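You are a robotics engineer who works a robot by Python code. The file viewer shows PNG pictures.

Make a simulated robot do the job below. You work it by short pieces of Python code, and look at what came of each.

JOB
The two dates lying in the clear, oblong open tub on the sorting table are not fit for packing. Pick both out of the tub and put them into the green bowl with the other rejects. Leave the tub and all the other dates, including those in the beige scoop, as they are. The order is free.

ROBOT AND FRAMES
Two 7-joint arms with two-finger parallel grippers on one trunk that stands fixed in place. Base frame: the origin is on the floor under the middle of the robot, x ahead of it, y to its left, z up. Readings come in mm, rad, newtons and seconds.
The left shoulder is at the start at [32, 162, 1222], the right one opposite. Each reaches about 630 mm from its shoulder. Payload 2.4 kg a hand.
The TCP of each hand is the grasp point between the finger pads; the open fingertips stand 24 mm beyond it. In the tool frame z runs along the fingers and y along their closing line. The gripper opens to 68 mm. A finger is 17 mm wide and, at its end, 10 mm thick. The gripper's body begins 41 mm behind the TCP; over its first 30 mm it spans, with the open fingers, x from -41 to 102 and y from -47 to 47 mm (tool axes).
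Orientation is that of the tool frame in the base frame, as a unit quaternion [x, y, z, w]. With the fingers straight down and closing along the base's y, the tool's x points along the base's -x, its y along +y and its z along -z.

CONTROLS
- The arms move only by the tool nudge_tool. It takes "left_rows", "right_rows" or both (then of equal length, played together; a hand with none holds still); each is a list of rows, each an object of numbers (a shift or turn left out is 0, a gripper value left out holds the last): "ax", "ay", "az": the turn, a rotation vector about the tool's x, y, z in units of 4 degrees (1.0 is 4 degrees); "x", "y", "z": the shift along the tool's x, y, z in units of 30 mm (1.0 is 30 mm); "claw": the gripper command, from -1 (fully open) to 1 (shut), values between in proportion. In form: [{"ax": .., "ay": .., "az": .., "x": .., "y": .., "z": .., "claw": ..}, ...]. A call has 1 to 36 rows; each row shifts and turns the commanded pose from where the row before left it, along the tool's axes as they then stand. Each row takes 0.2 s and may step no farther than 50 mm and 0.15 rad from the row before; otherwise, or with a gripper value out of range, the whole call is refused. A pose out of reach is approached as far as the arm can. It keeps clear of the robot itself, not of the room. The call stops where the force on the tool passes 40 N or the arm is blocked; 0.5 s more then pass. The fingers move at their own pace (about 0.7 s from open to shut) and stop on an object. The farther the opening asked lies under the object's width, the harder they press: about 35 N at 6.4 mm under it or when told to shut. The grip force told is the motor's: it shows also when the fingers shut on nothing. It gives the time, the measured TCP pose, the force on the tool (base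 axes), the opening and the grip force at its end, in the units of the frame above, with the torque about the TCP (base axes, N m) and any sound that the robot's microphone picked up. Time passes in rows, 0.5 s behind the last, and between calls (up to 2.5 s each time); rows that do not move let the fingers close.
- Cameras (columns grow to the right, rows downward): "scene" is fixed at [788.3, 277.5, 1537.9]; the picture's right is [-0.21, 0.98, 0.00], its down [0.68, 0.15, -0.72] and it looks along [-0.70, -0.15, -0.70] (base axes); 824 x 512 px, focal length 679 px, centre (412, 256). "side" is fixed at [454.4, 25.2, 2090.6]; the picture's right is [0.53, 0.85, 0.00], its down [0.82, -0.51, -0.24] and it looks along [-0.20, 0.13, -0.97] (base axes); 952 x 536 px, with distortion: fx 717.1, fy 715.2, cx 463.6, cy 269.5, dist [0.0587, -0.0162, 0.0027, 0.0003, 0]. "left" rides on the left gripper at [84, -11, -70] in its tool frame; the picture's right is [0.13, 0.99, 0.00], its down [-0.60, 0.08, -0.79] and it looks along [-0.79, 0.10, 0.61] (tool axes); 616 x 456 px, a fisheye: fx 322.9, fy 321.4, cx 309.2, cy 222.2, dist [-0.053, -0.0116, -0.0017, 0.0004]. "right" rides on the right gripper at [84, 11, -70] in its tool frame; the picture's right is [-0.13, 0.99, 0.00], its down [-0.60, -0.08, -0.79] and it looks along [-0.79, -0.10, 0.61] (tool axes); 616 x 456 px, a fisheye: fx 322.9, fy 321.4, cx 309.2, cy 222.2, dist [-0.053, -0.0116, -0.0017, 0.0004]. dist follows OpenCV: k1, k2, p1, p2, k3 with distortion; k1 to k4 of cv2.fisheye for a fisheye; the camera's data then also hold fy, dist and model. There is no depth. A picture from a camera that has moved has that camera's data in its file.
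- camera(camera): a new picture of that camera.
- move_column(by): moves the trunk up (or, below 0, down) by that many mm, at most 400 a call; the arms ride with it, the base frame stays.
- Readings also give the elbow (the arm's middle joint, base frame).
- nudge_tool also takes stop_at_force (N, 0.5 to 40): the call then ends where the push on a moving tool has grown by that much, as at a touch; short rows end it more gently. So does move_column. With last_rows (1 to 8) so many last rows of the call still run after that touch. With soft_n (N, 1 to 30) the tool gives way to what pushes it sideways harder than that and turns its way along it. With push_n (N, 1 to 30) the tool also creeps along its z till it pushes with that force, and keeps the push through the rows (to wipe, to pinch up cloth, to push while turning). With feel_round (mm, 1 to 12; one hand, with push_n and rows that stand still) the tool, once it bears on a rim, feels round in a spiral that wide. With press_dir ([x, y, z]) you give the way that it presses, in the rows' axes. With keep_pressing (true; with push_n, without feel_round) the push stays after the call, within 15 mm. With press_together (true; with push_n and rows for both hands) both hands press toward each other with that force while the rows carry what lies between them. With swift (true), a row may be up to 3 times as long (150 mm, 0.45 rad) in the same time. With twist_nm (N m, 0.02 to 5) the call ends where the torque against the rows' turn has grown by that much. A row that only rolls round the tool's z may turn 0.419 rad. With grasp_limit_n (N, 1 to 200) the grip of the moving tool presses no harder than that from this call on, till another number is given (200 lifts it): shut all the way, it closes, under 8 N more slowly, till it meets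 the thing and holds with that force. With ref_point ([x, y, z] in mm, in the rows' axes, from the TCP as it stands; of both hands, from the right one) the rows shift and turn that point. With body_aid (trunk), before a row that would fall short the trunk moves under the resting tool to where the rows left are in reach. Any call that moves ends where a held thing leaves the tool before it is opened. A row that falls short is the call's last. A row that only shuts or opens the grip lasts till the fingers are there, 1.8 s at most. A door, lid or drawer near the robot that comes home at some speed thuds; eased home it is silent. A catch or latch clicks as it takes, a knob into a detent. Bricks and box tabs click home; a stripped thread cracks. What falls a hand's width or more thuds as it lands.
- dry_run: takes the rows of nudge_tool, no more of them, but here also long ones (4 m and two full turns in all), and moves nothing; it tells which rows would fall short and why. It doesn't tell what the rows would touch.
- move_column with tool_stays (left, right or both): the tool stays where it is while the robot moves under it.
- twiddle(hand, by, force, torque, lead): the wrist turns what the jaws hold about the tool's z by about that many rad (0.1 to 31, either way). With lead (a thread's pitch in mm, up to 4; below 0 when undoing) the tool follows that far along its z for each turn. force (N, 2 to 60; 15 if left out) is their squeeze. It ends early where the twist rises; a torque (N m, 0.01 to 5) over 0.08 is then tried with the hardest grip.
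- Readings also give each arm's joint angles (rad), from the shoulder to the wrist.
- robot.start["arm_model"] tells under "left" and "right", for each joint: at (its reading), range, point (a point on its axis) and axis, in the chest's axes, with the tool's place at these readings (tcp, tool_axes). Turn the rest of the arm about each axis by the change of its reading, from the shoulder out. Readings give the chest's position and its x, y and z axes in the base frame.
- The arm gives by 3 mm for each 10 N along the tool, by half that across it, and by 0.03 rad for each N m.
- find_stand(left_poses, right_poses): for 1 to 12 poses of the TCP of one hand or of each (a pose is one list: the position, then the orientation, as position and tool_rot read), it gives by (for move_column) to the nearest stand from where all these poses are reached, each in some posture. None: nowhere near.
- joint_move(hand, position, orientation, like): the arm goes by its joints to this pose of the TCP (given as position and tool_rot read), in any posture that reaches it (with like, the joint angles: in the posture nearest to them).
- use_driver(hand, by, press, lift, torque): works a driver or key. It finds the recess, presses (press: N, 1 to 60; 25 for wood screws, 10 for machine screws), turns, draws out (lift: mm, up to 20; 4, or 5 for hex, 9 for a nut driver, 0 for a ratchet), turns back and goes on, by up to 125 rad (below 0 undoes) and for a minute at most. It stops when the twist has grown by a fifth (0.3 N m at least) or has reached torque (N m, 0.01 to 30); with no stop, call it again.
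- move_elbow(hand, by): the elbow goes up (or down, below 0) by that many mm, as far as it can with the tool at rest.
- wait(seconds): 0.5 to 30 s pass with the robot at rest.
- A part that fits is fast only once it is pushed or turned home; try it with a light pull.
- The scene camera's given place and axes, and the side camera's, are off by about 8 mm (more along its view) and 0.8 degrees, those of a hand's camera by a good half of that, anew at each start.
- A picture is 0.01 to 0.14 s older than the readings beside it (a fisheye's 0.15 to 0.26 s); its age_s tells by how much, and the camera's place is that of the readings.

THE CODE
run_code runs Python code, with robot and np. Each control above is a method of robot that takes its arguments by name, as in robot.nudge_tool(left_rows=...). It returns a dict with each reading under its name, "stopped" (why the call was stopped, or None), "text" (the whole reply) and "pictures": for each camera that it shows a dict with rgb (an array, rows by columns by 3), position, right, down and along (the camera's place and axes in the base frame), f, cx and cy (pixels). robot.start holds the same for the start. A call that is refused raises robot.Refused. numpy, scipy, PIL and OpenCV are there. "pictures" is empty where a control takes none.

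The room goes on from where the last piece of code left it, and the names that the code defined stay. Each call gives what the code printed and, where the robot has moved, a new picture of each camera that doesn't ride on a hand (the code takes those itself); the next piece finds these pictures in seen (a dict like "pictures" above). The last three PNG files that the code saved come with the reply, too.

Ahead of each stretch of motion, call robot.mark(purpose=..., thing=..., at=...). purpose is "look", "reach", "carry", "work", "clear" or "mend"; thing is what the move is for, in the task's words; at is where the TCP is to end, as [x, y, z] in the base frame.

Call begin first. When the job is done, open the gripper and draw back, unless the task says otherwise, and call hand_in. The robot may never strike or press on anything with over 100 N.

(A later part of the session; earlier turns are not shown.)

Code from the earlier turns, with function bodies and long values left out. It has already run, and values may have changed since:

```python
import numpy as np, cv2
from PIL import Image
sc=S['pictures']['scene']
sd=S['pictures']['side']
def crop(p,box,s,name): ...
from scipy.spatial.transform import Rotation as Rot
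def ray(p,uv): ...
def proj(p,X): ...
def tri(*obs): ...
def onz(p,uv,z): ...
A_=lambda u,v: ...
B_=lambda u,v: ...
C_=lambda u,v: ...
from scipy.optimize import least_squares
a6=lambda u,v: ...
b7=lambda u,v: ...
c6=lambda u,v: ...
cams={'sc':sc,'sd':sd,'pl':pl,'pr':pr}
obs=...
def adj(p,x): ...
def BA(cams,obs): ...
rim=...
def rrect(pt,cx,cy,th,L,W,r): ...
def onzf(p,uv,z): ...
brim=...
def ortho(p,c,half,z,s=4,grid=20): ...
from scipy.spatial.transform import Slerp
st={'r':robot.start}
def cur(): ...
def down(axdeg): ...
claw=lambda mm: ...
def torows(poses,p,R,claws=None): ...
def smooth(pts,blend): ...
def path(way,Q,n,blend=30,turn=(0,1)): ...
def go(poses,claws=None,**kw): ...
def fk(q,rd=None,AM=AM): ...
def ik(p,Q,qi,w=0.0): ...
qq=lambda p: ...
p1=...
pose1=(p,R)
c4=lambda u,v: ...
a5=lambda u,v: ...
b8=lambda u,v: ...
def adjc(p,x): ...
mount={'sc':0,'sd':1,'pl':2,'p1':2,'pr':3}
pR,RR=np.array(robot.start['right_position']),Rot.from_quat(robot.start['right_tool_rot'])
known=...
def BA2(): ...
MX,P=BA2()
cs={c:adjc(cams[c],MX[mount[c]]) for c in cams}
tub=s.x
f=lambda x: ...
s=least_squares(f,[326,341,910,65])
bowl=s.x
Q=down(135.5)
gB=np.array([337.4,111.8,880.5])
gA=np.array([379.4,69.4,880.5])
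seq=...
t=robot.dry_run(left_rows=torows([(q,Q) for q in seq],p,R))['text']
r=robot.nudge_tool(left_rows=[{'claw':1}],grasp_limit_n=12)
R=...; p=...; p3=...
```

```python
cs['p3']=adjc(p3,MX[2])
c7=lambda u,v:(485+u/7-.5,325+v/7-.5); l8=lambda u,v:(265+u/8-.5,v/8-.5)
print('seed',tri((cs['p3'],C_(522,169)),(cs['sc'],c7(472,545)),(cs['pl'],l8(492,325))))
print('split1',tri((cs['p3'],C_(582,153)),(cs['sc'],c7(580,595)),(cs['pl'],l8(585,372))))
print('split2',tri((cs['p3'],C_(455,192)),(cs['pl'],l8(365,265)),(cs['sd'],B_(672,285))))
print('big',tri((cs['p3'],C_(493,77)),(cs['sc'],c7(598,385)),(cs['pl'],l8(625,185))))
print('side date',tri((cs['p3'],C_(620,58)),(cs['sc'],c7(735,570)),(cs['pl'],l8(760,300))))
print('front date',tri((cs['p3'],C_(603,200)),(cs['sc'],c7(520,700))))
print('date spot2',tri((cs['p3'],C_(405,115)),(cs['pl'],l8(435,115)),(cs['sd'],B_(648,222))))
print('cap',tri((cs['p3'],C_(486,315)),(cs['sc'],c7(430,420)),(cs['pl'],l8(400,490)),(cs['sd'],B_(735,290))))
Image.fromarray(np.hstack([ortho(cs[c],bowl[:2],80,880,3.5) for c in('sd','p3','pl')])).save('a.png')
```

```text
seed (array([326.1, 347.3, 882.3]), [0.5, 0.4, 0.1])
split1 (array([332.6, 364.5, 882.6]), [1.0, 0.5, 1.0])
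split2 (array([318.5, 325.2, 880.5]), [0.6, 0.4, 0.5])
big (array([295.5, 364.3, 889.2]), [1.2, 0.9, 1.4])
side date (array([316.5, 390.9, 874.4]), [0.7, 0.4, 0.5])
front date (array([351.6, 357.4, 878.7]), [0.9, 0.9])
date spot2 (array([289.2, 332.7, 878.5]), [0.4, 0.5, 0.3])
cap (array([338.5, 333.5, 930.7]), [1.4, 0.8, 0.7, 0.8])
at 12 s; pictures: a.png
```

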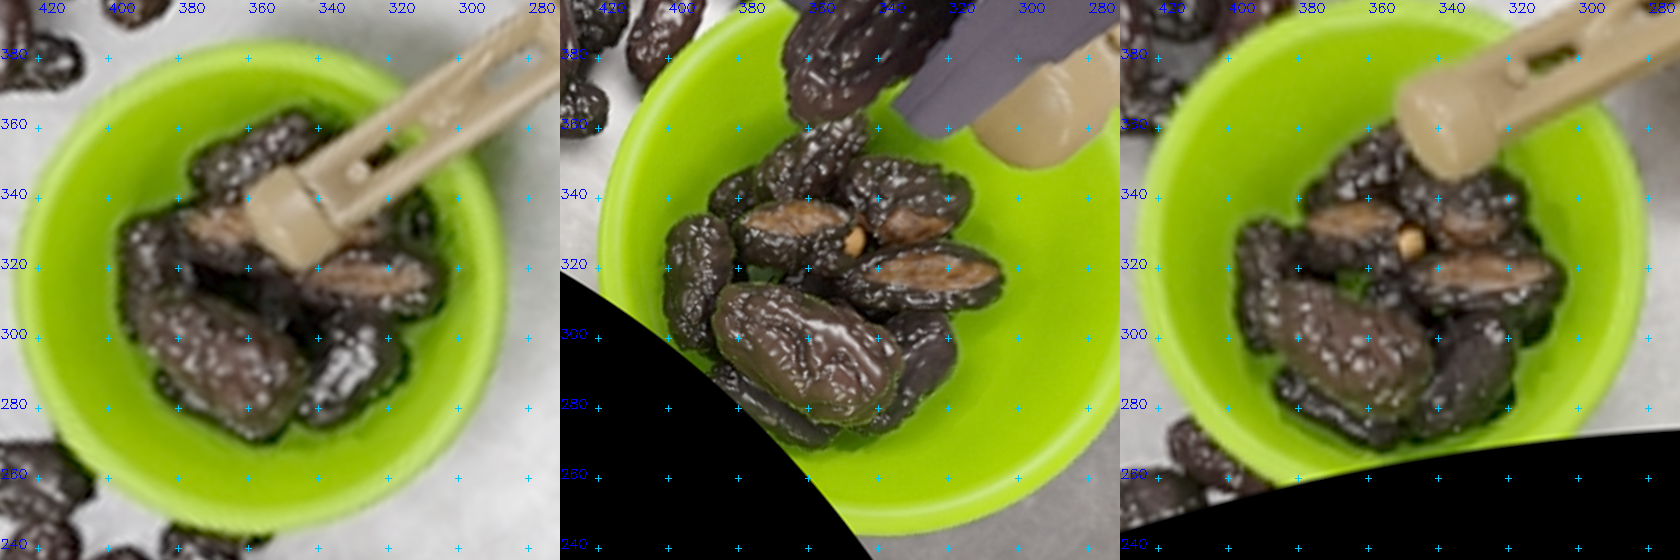

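```python
robot.mark(purpose='carry',thing='first date, into the green bowl',at=[333,377.5,915])
r=go(path([(333,377.5,955),(333,377.5,915)],Q,8,blend=15))
if not r['stopped'] and np.linalg.norm(r['left_wrist_force'])<6:
    robot.mark(purpose='clear',thing='first date, in the green bowl',at=[333,377.5,1000])
    r=robot.nudge_tool(left_rows=[{'claw':claw(26)}]);st['r']=r
    print({k:r[k] for k in('left_position','left_opening','left_finger_force','left_wrist_force','stopped')})
p4=robot.camera(camera='left')['pictures']['left'];crop(p4,(0,0,616,456),2,'a.png')
```

```text
t: 13.7
left_position: [333.7, 376.2, 915.3]
left_tool_rot: [0.379, 0.925, 0.001, -0.001]
left_wrist_force: [-0.7, -0.5, 0.2]
left_torque: [-0.02, -0.02, 0.06]
left_opening: 15.3
left_finger_force: 9.5
left_joint angles: [0.798, 1.187, -1.025, 1.361, 1.332, -1.285, -0.649]
left_elbow: [116.4, 374.4, 1150.7]
right_position: [379.2, -7.1, 1177.0]
right_tool_rot: [0.001, 1.0, -0.001, -0.001]
right_wrist_force: [0.4, 0.7, -0.3]
right_torque: [0.0, 0.01, -0.01]
right_opening: 68.3
right_finger_force: 0.1
right_joint angles: [1.78, 0.215, -1.283, 1.335, -1.491, 1.916, -1.984]
right_elbow: [267.0, -190.5, 1270.8]
left joints allow a turn about the tool's z of: [2.269, -3.665]
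trunk travel left (down, up): [-436.0, 414.0]
chest position: [17.7, 1.7, 1222.5]
chest axes: [[0.9985, -0.0001, -0.0539], [0.0, 1.0, -0.0022], [0.0539, 0.0022, 0.9985]]
{'left_position': [332.3, 378.6, 914.2], 'left_opening': 26.3, 'left_finger_force': 0.1, 'left_wrist_force': [0.6, -0.9, 0.2], 'stopped': None}
at 14 s; pictures: scene, side, a.png
```

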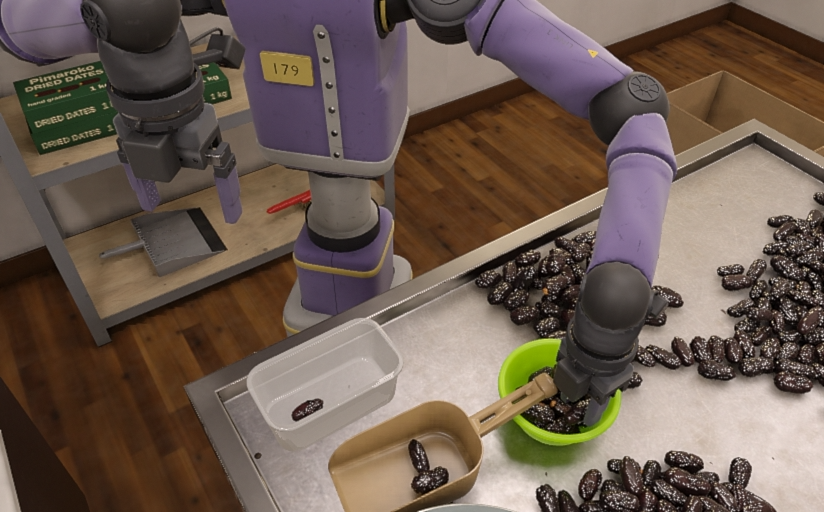

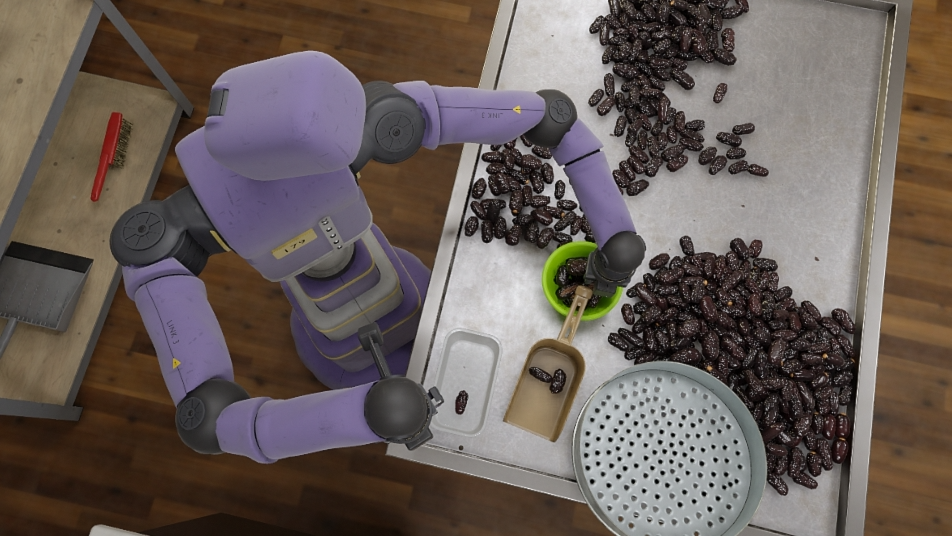

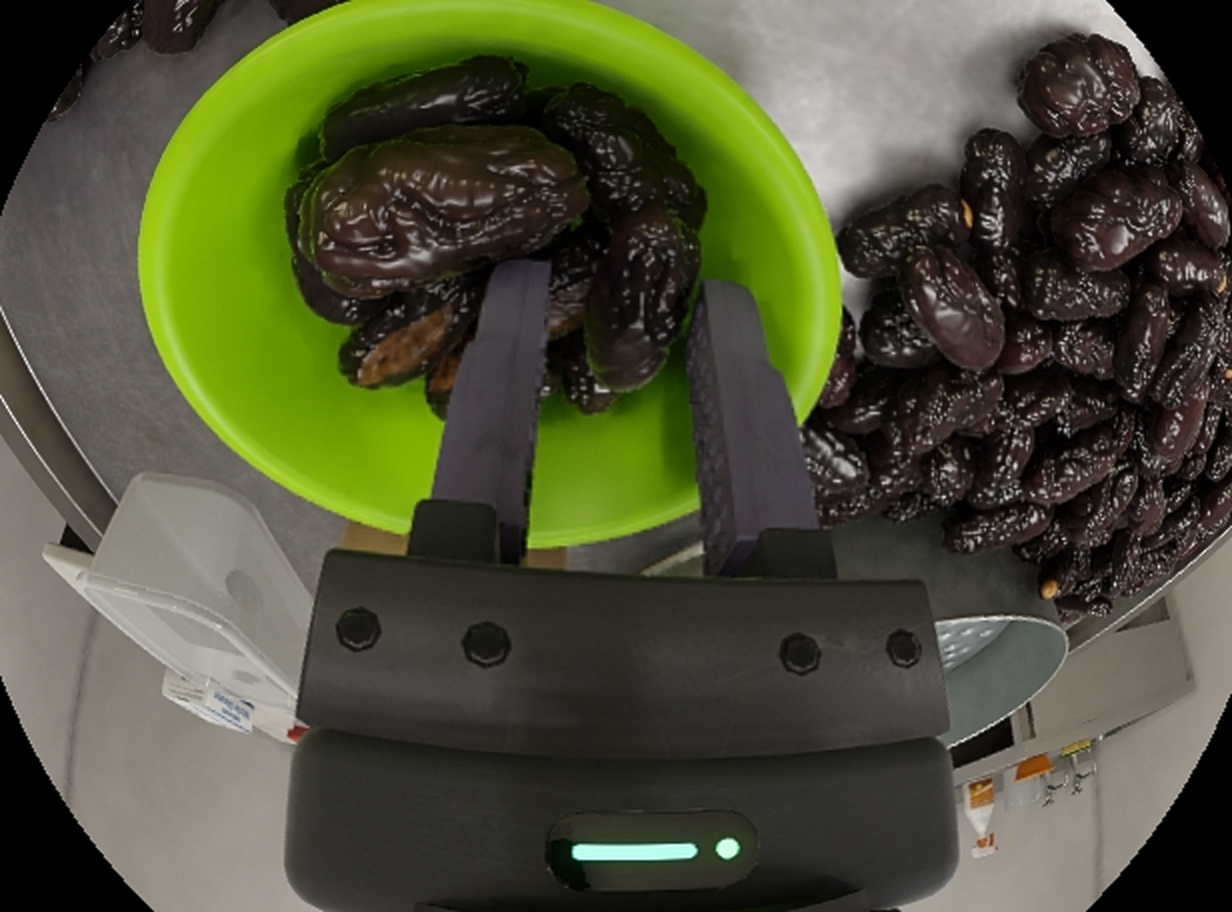

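```python
def darkc(pic,box):
    a=np.asarray(pic['rgb']).astype(float)[box[1]:box[3],box[0]:box[2]].mean(2)
    m=cv2.morphologyEx((a<100).astype(np.uint8),cv2.MORPH_CLOSE,np.ones((5,5),np.uint8));y,x=np.nonzero(m);return np.array([x.mean()+box[0],y.mean()+box[1]])
d0=darkc(sc,(285,392,330,428));d1=darkc(seen['scene'],(285,392,330,428));print(d0,d1)
p,R=cur()
gA=np.array([379.6,69.6,880.3])
ps=path([(p[0],p[1],1012),(gA[0],gA[1],975),gA],Q,22,blend=[40,40])
for q,_ in ps:print(q.round(),end=' ')
cl=[claw(37) if (i>3 and q[2]>975) or i>10 else None for i,(q,_) in enumerate(ps)]
t=robot.dry_run(left_rows=torows(ps,p,R,cl))['text'];print(t)
if 'fall short:' not in t and np.linalg.norm(d0-d1)<1.5:
    robot.mark(purpose='reach',thing='second date in the clear tub',at=list(map(float,gA)))
    go(ps,cl)
    p5=robot.camera(camera='left')['pictures']['left'];crop(p5,(0,0,616,456),2,'a.png')
```

```text
[306.62222222 408.75555556] [306.62222222 408.75555556]
[332. 379. 921.] [332. 379. 932.] [332. 379. 947.] [332. 379. 964.] [333. 377. 985.] [ 334.  365. 1004.] [ 338.  340. 1007.] [ 342.  313. 1004.] [ 347.  284. 1001.] [351. 254. 997.] [356. 224. 993.] [361. 193. 990.] [365. 163. 986.] [370. 135. 983.] [374. 107. 979.] [377.  84. 970.] [379.  72. 951.] [380.  70. 930.] [380.  70. 913.] [380.  70. 898.] [380.  70. 888.] [380.  70. 880.] every row is in reach
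t: 19.2
left_position: [382.0, 69.2, 880.5]
left_tool_rot: [0.38, 0.925, 0.001, 0.0]
left_wrist_force: [-0.8, 0.0, 0.4]
left_torque: [-0.01, -0.03, 0.02]
left_opening: 37.4
left_finger_force: 0.0
left_joint angles: [0.953, 0.354, -1.23, 1.311, 0.948, -1.482, 0.099]
left_elbow: [220.1, 219.9, 1085.2]
right_position: [379.9, -7.9, 1176.9]
right_tool_rot: [0.001, 1.0, -0.001, -0.001]
right_wrist_force: [0.3, -0.6, -0.2]
right_torque: [0.0, -0.03, -0.04]
right_opening: 68.3
right_finger_force: 0.1
right_joint angles: [1.782, 0.209, -1.283, 1.333, -1.489, 1.918, -1.979]
right_elbow: [267.2, -187.1, 1265.1]
left joints allow a turn about the tool's z of: [3.142, -3.665]
trunk travel left (down, up): [-436.0, 414.0]
chest position: [18.0, 0.8, 1222.5]
chest axes: [[0.9985, 0.0, -0.0546], [0.0, 1.0, -0.0004], [0.0546, 0.0004, 0.9985]]
at 19 s; pictures: scene, side, a.png
```

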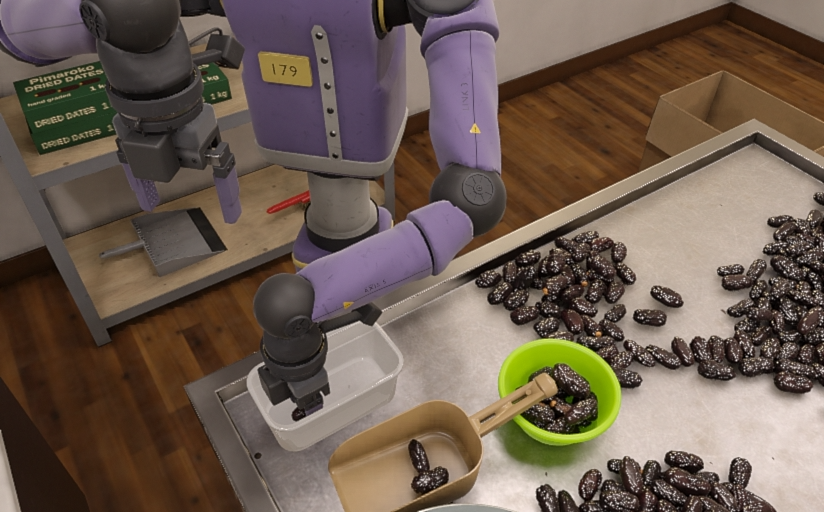

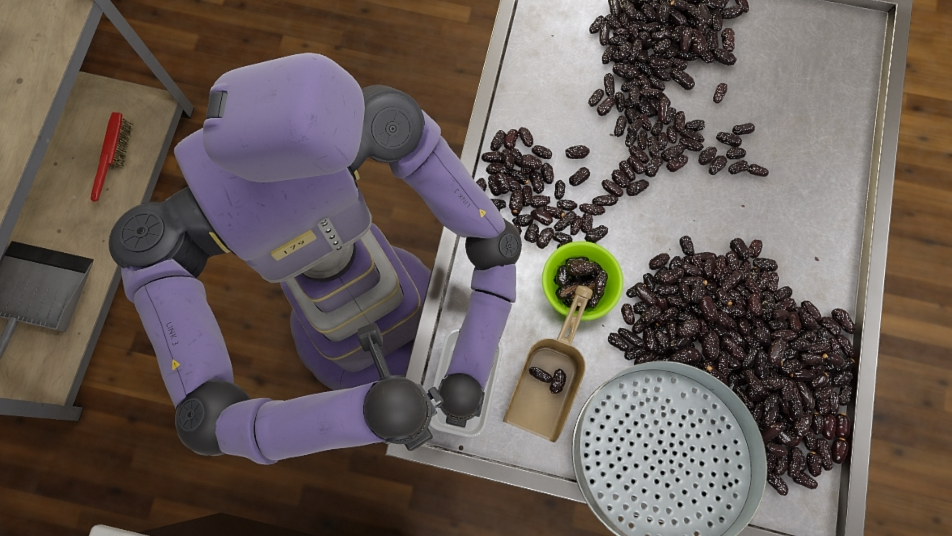

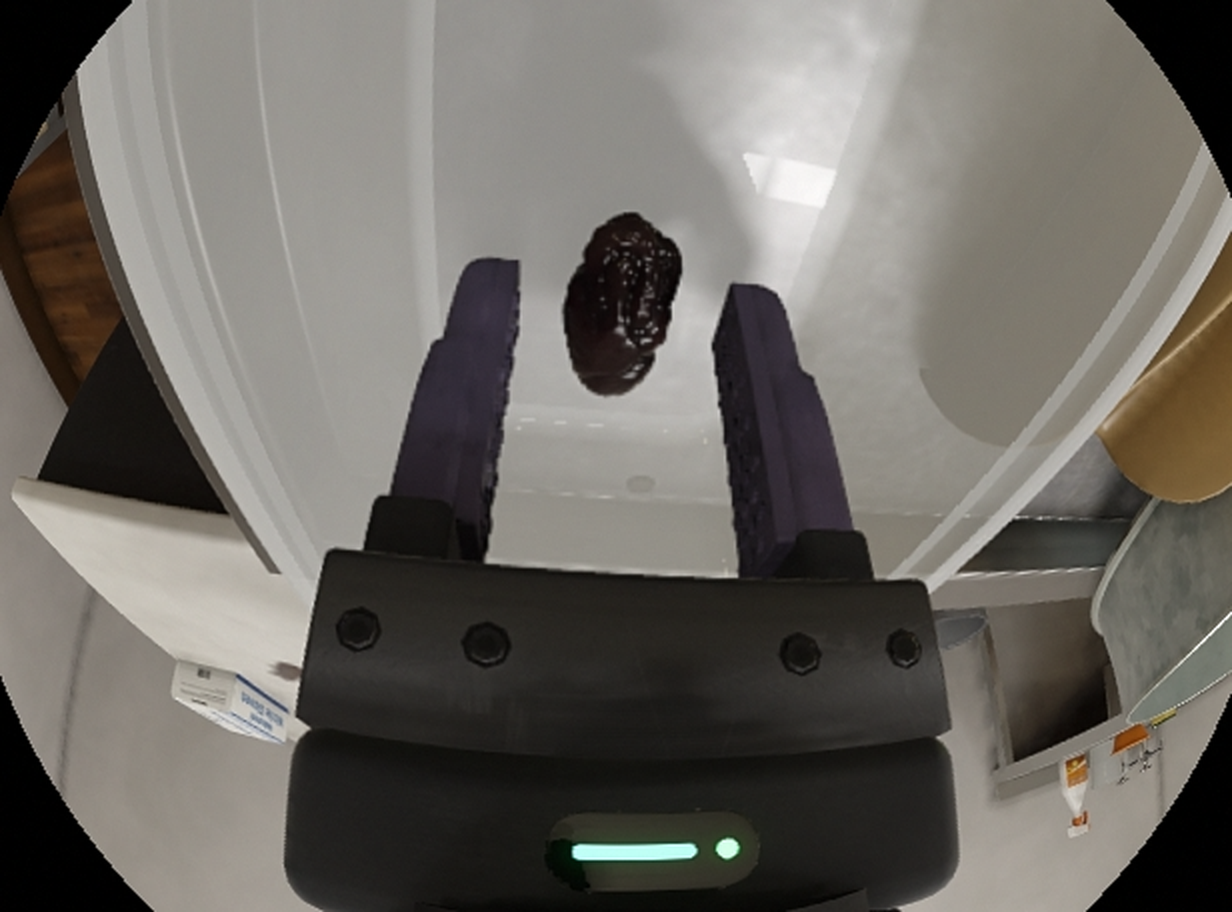

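```python
Q2=down(135.5)*Rot.from_rotvec([np.radians(-7),0,0]);print(Q2.apply([0,0,1]))
dc=np.array([295,327.5,900.]);T2=dc-Q2.apply([0,0,18]);print(T2)
sdn=adjc(seen['side'],MX[1])
ims=[]
for z,th in((932,14),(893,10)):
    c=bowl[:2];half=80;s_=5
    im=ortho(sdn,c,half,z,s_).copy()
    zt=(z-T2[2])/Q2.apply([0,0,1])[2]
    polys=[[(10,12*k,zt),(10,(12+th)*k,zt),(-10,(12+th)*k,zt),(-10,12*k,zt)] for k in(1,-1)]+[[(21,9,18),(21,-9,18),(-21,-9,18),(-21,9,18)]]
    for pg in polys:
        W=T2+Q2.apply(np.array(pg,float));cv2.polylines(im,[np.stack([(c[1]+half-W[:,1])*s_,(c[0]+half-W[:,0])*s_],1).astype(np.int32)],True,(255,0,255),2)
    ims.append(im)
Image.fromarray(np.hstack(ims)).save('a.png')
```

```text
[ 0.08541935  0.08692336 -0.99254615]
[293.46245167 325.93537945 917.86583073]
at 19 s; pictures: a.png
```

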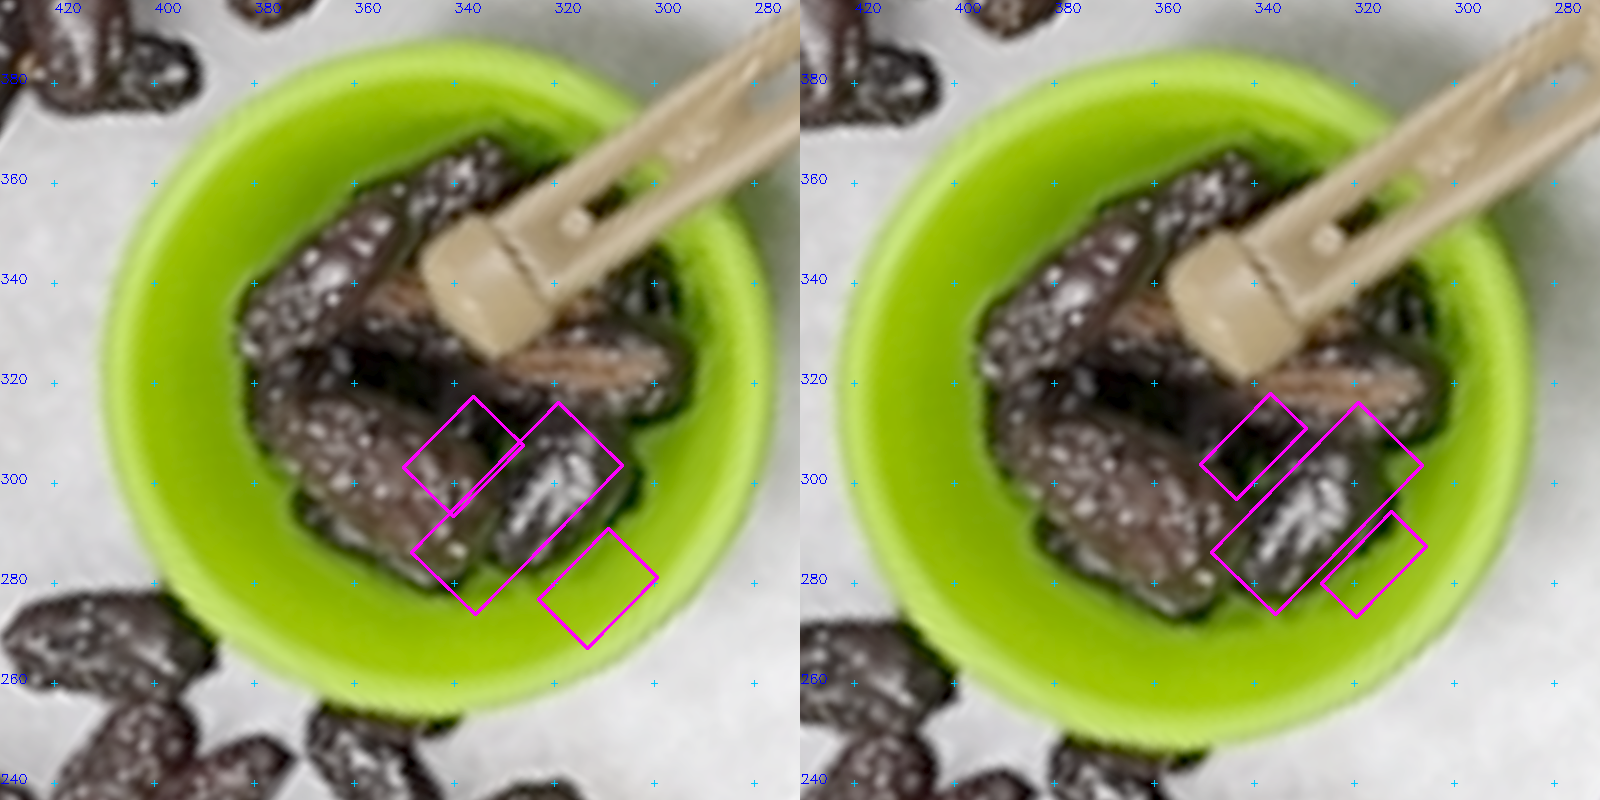

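```python
dc=np.array([296.5,327,900.]);zz=Q2.apply([0,0,1]);T2=dc-18*zz
r=robot.nudge_tool(left_rows=[{'claw':1}],grasp_limit_n=12);st['r']=r
print({k:r[k] for k in('left_position','left_opening','left_finger_force','left_wrist_force','stopped')})
if 12<r['left_opening']<25:
    p,R=cur()
    ps=path([(p[0]-2,p[1]+2,978),T2-zz*75,T2],Q2,22,blend=[35,40],turn=(.25,.75))
    t=robot.dry_run(left_rows=torows(ps,p,R))['text'];print(t)
    if 'fall short:' not in t:
        robot.mark(purpose='carry',thing='second date, into the green bowl',at=list(map(float,T2)))
        go(ps)
p6=robot.camera(camera='left')['pictures']['left'];crop(p6,(0,0,616,456),2,'a.png')
```

```text
{'left_position': [381.6, 69.2, 880.5], 'left_opening': 15.1, 'left_finger_force': 9.8, 'left_wrist_force': [0.1, 1.0, 0.4], 'stopped': None}
every row is in reach
t: 26.3
left_position: [292.2, 327.0, 917.5]
left_tool_rot: [0.378, 0.924, 0.053, 0.023]
left_wrist_force: [-0.1, 0.3, -0.1]
left_torque: [-0.02, 0.01, 0.01]
left_opening: 15.1
left_finger_force: 9.9
left_joint angles: [0.674, 1.353, -1.079, 1.868, 1.129, -1.18, -0.208]
left_elbow: [86.6, 388.6, 1170.8]
right_position: [378.8, -7.1, 1177.0]
right_tool_rot: [0.001, 1.0, -0.001, -0.001]
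right_wrist_force: [-1.4, -0.8, -0.4]
right_torque: [0.01, 0.03, 0.02]
right_opening: 68.3
right_finger_force: 0.1
right_joint angles: [1.78, 0.213, -1.285, 1.332, -1.491, 1.916, -1.986]
right_elbow: [265.4, -189.9, 1267.9]
left joints allow a turn about the tool's z of: [2.793, -3.142]
trunk travel left (down, up): [-436.0, 414.0]
chest position: [17.3, 1.9, 1224.1]
chest axes: [[0.9986, -0.0001, -0.0536], [0.0, 1.0, -0.002], [0.0536, 0.002, 0.9986]]
at 26 s; pictures: scene, side, a.png
```

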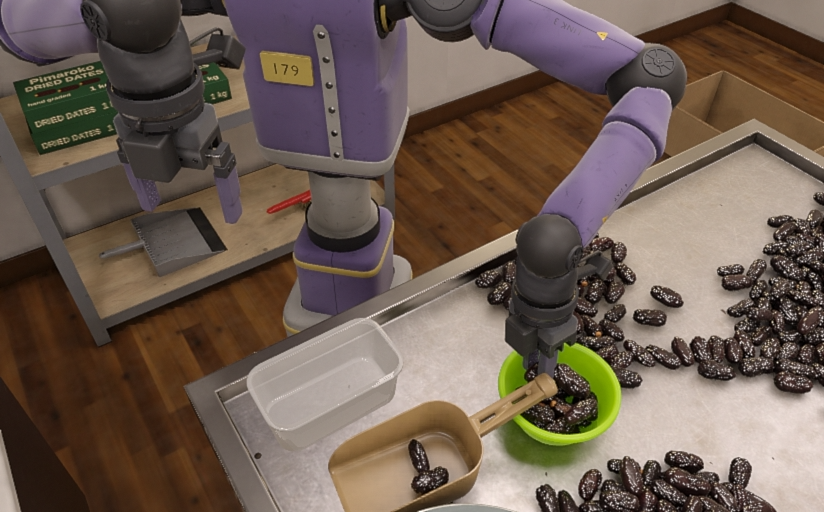

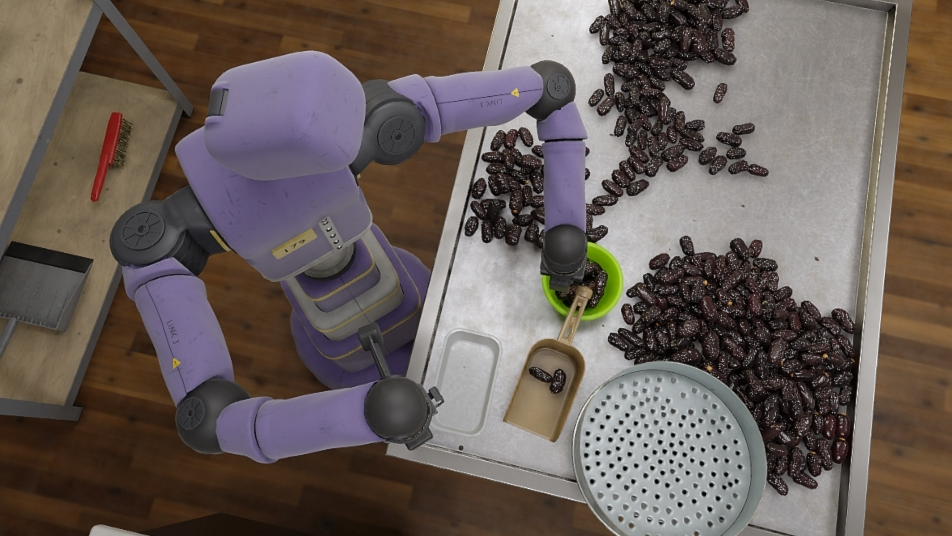

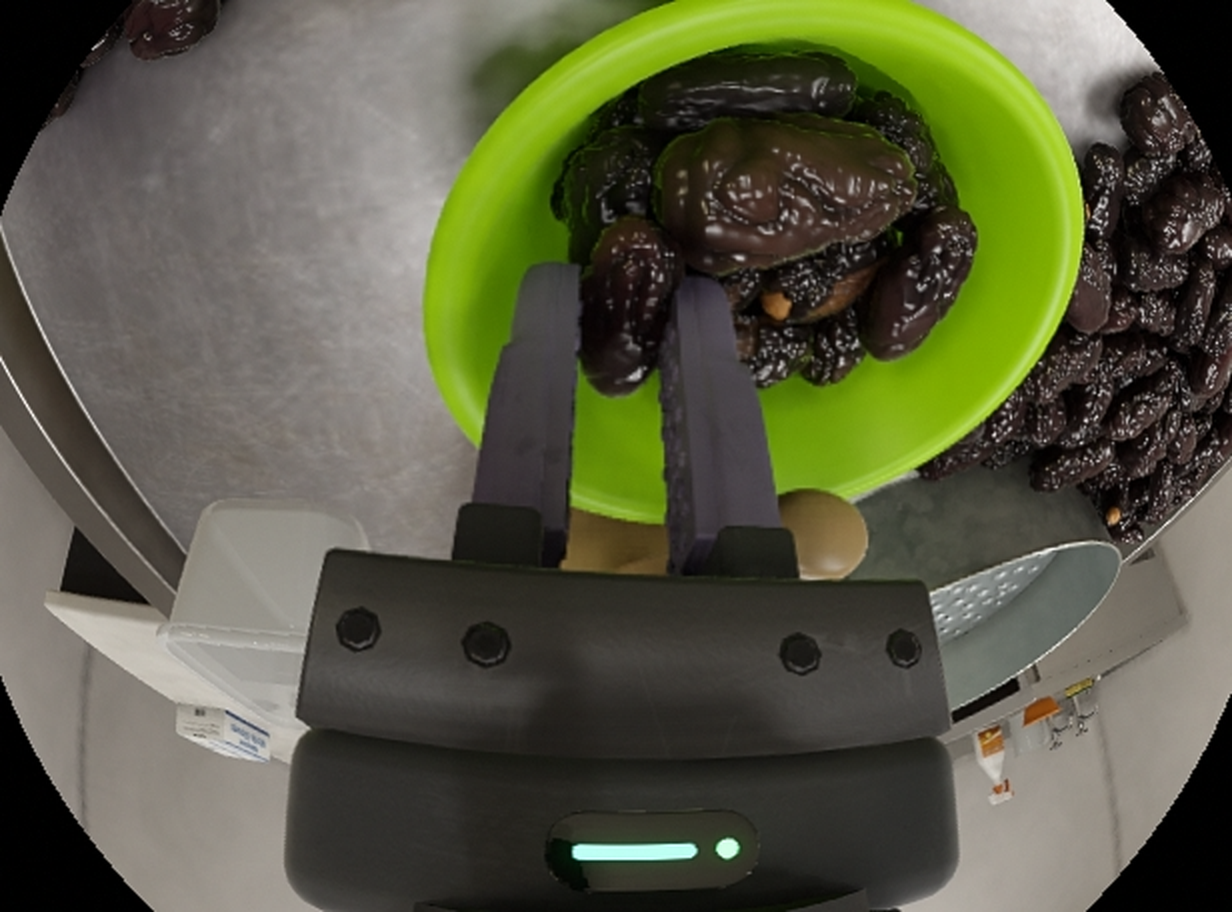

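```python
E=[265.,310.,1060.]
robot.mark(purpose='clear',thing='second date, in the green bowl',at=E)
r=robot.nudge_tool(left_rows=[{'claw':claw(24)}]);st['r']=r
print({k:r[k] for k in('left_position','left_opening','left_finger_force','left_wrist_force','stopped')})
p,R=cur()
ps=path([p-zz*70,E],Q2,11,blend=30)
go(ps,[-1. if q[2]>975 else None for q,_ in ps])
p7=robot.camera(camera='left')['pictures']['left'];crop(p7,(0,0,616,456),2,'a.png')
s2=robot.camera(camera='scene')['pictures']['scene'];d2=robot.camera(camera='side')['pictures']['side']
crop(s2,(220,290,660,512),3,'b.png')
crop({'rgb':np.hstack([sd['rgb'][220:470,420:650],d2['rgb'][220:470,420:650]])},(0,0,460,250),3.5,'c.png')
```

```text
{'left_position': [293.5, 324.7, 916.6], 'left_opening': 24.0, 'left_finger_force': 0.0, 'left_wrist_force': [0.2, 1.0, -0.2], 'stopped': None}
t: 29.4
left_position: [263.2, 310.0, 1060.8]
left_tool_rot: [0.378, 0.924, 0.058, 0.023]
left_wrist_force: [-0.1, 0.1, 0.6]
left_torque: [0.02, -0.03, 0.0]
left_opening: 67.8
left_finger_force: 0.2
left_joint angles: [0.895, 1.614, -0.84, 2.234, 1.47, -1.539, -0.143]
left_elbow: [50.0, 400.6, 1229.0]
right_position: [378.7, -7.0, 1177.0]
right_tool_rot: [0.001, 1.0, -0.001, -0.001]
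right_wrist_force: [0.5, -0.4, -0.3]
right_torque: [-0.01, 0.01, -0.02]
right_opening: 68.3
right_finger_force: 0.0
right_joint angles: [1.78, 0.211, -1.285, 1.33, -1.491, 1.916, -1.988]
right_elbow: [265.4, -189.9, 1267.9]
left joints allow a turn about the tool's z of: [2.793, -3.142]
trunk travel left (down, up): [-436.0, 414.0]
chest position: [16.9, 1.8, 1224.1]
chest axes: [[0.9986, -0.0001, -0.0532], [0.0, 1.0, -0.002], [0.0532, 0.002, 0.9986]]
at 29 s; pictures: scene, side, a.png, b.png, c.png
```

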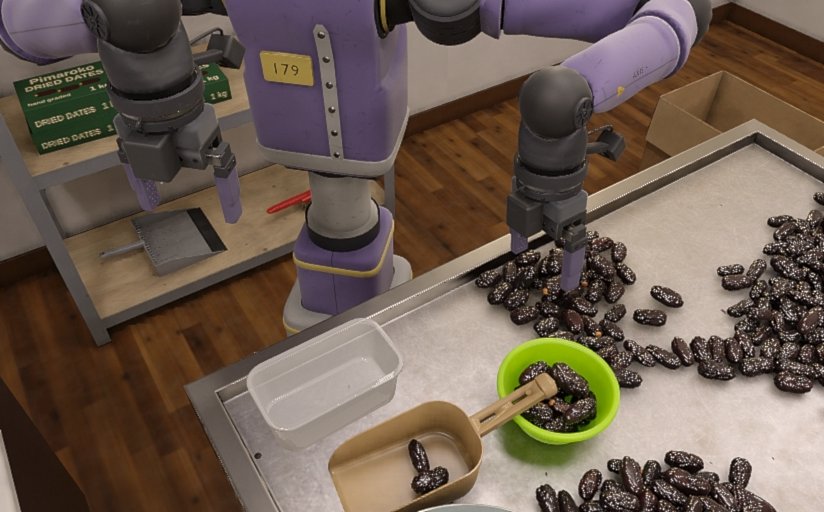

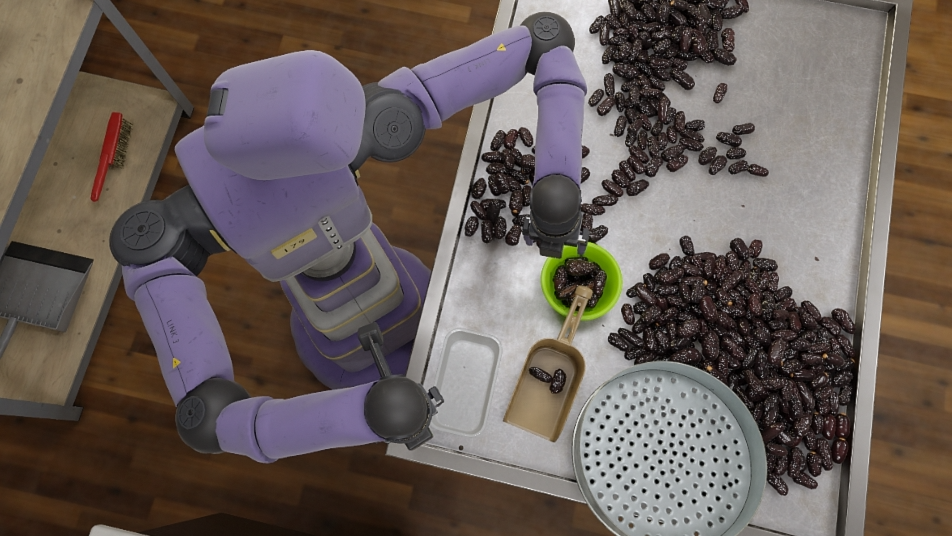

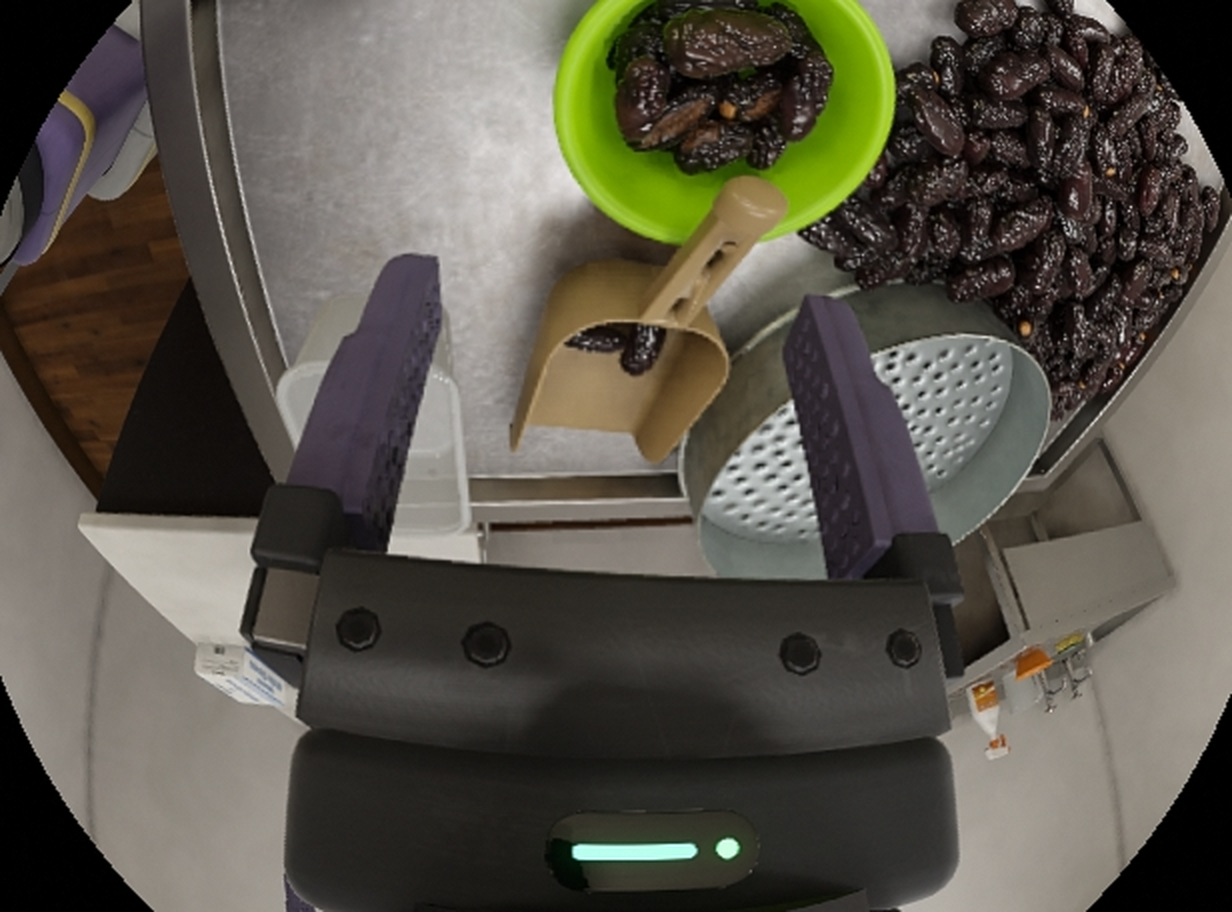

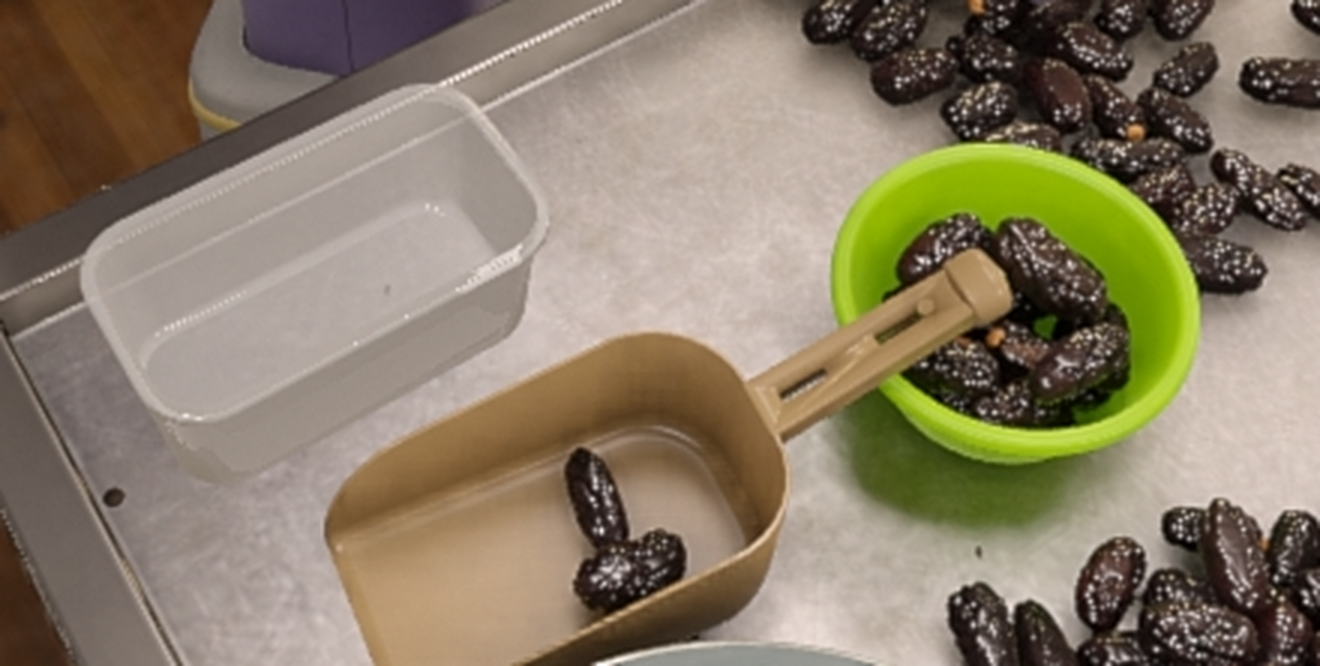

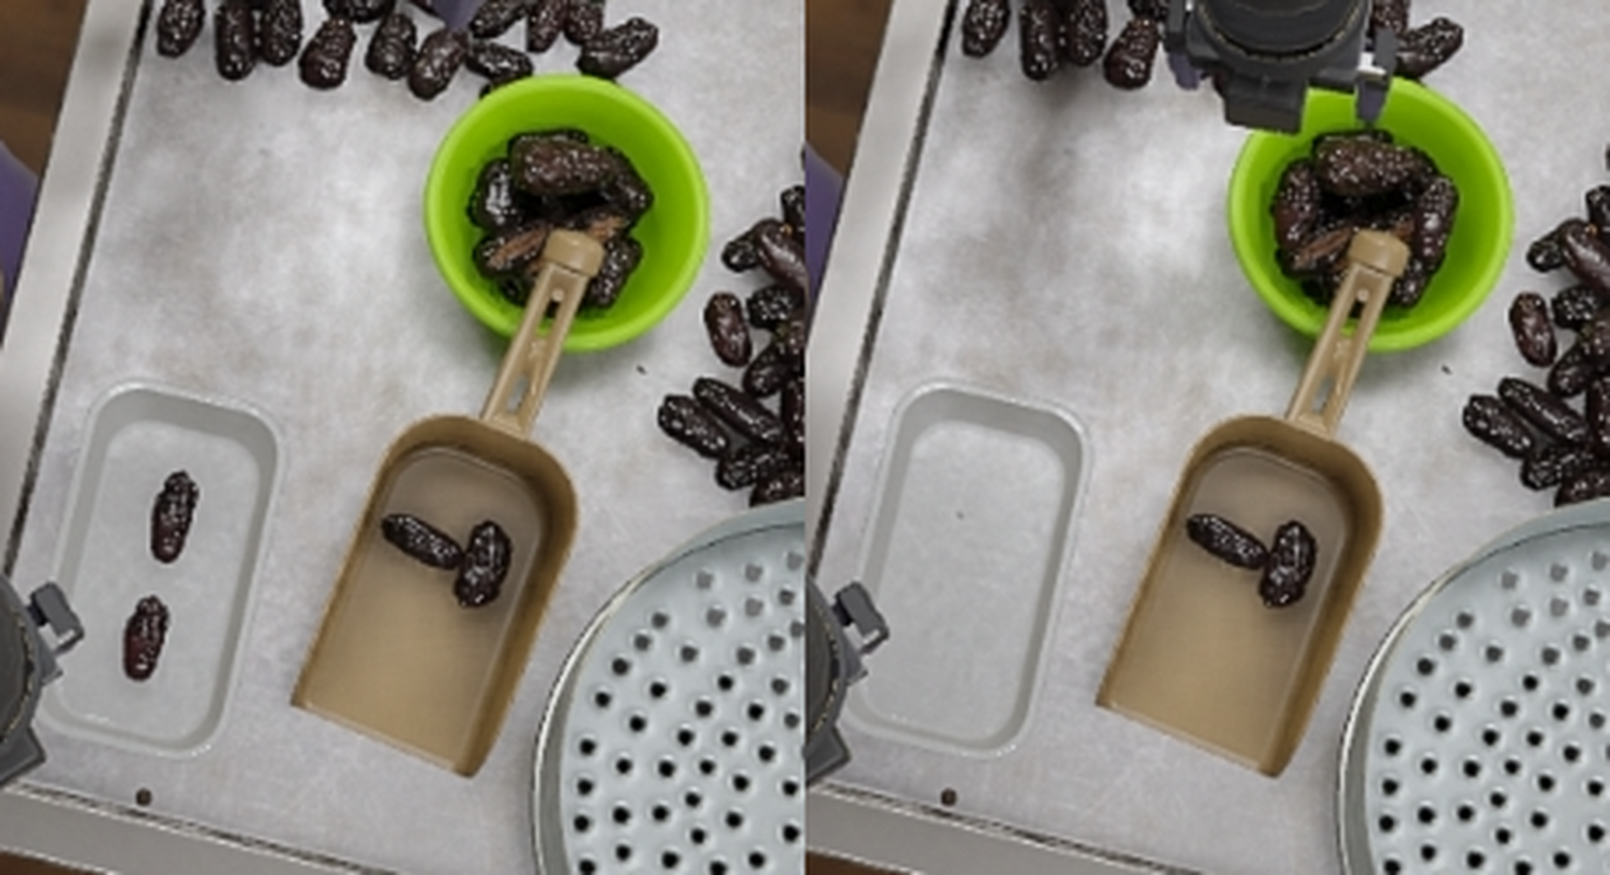

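Request:
hand_in()

```text
Handed in.
```

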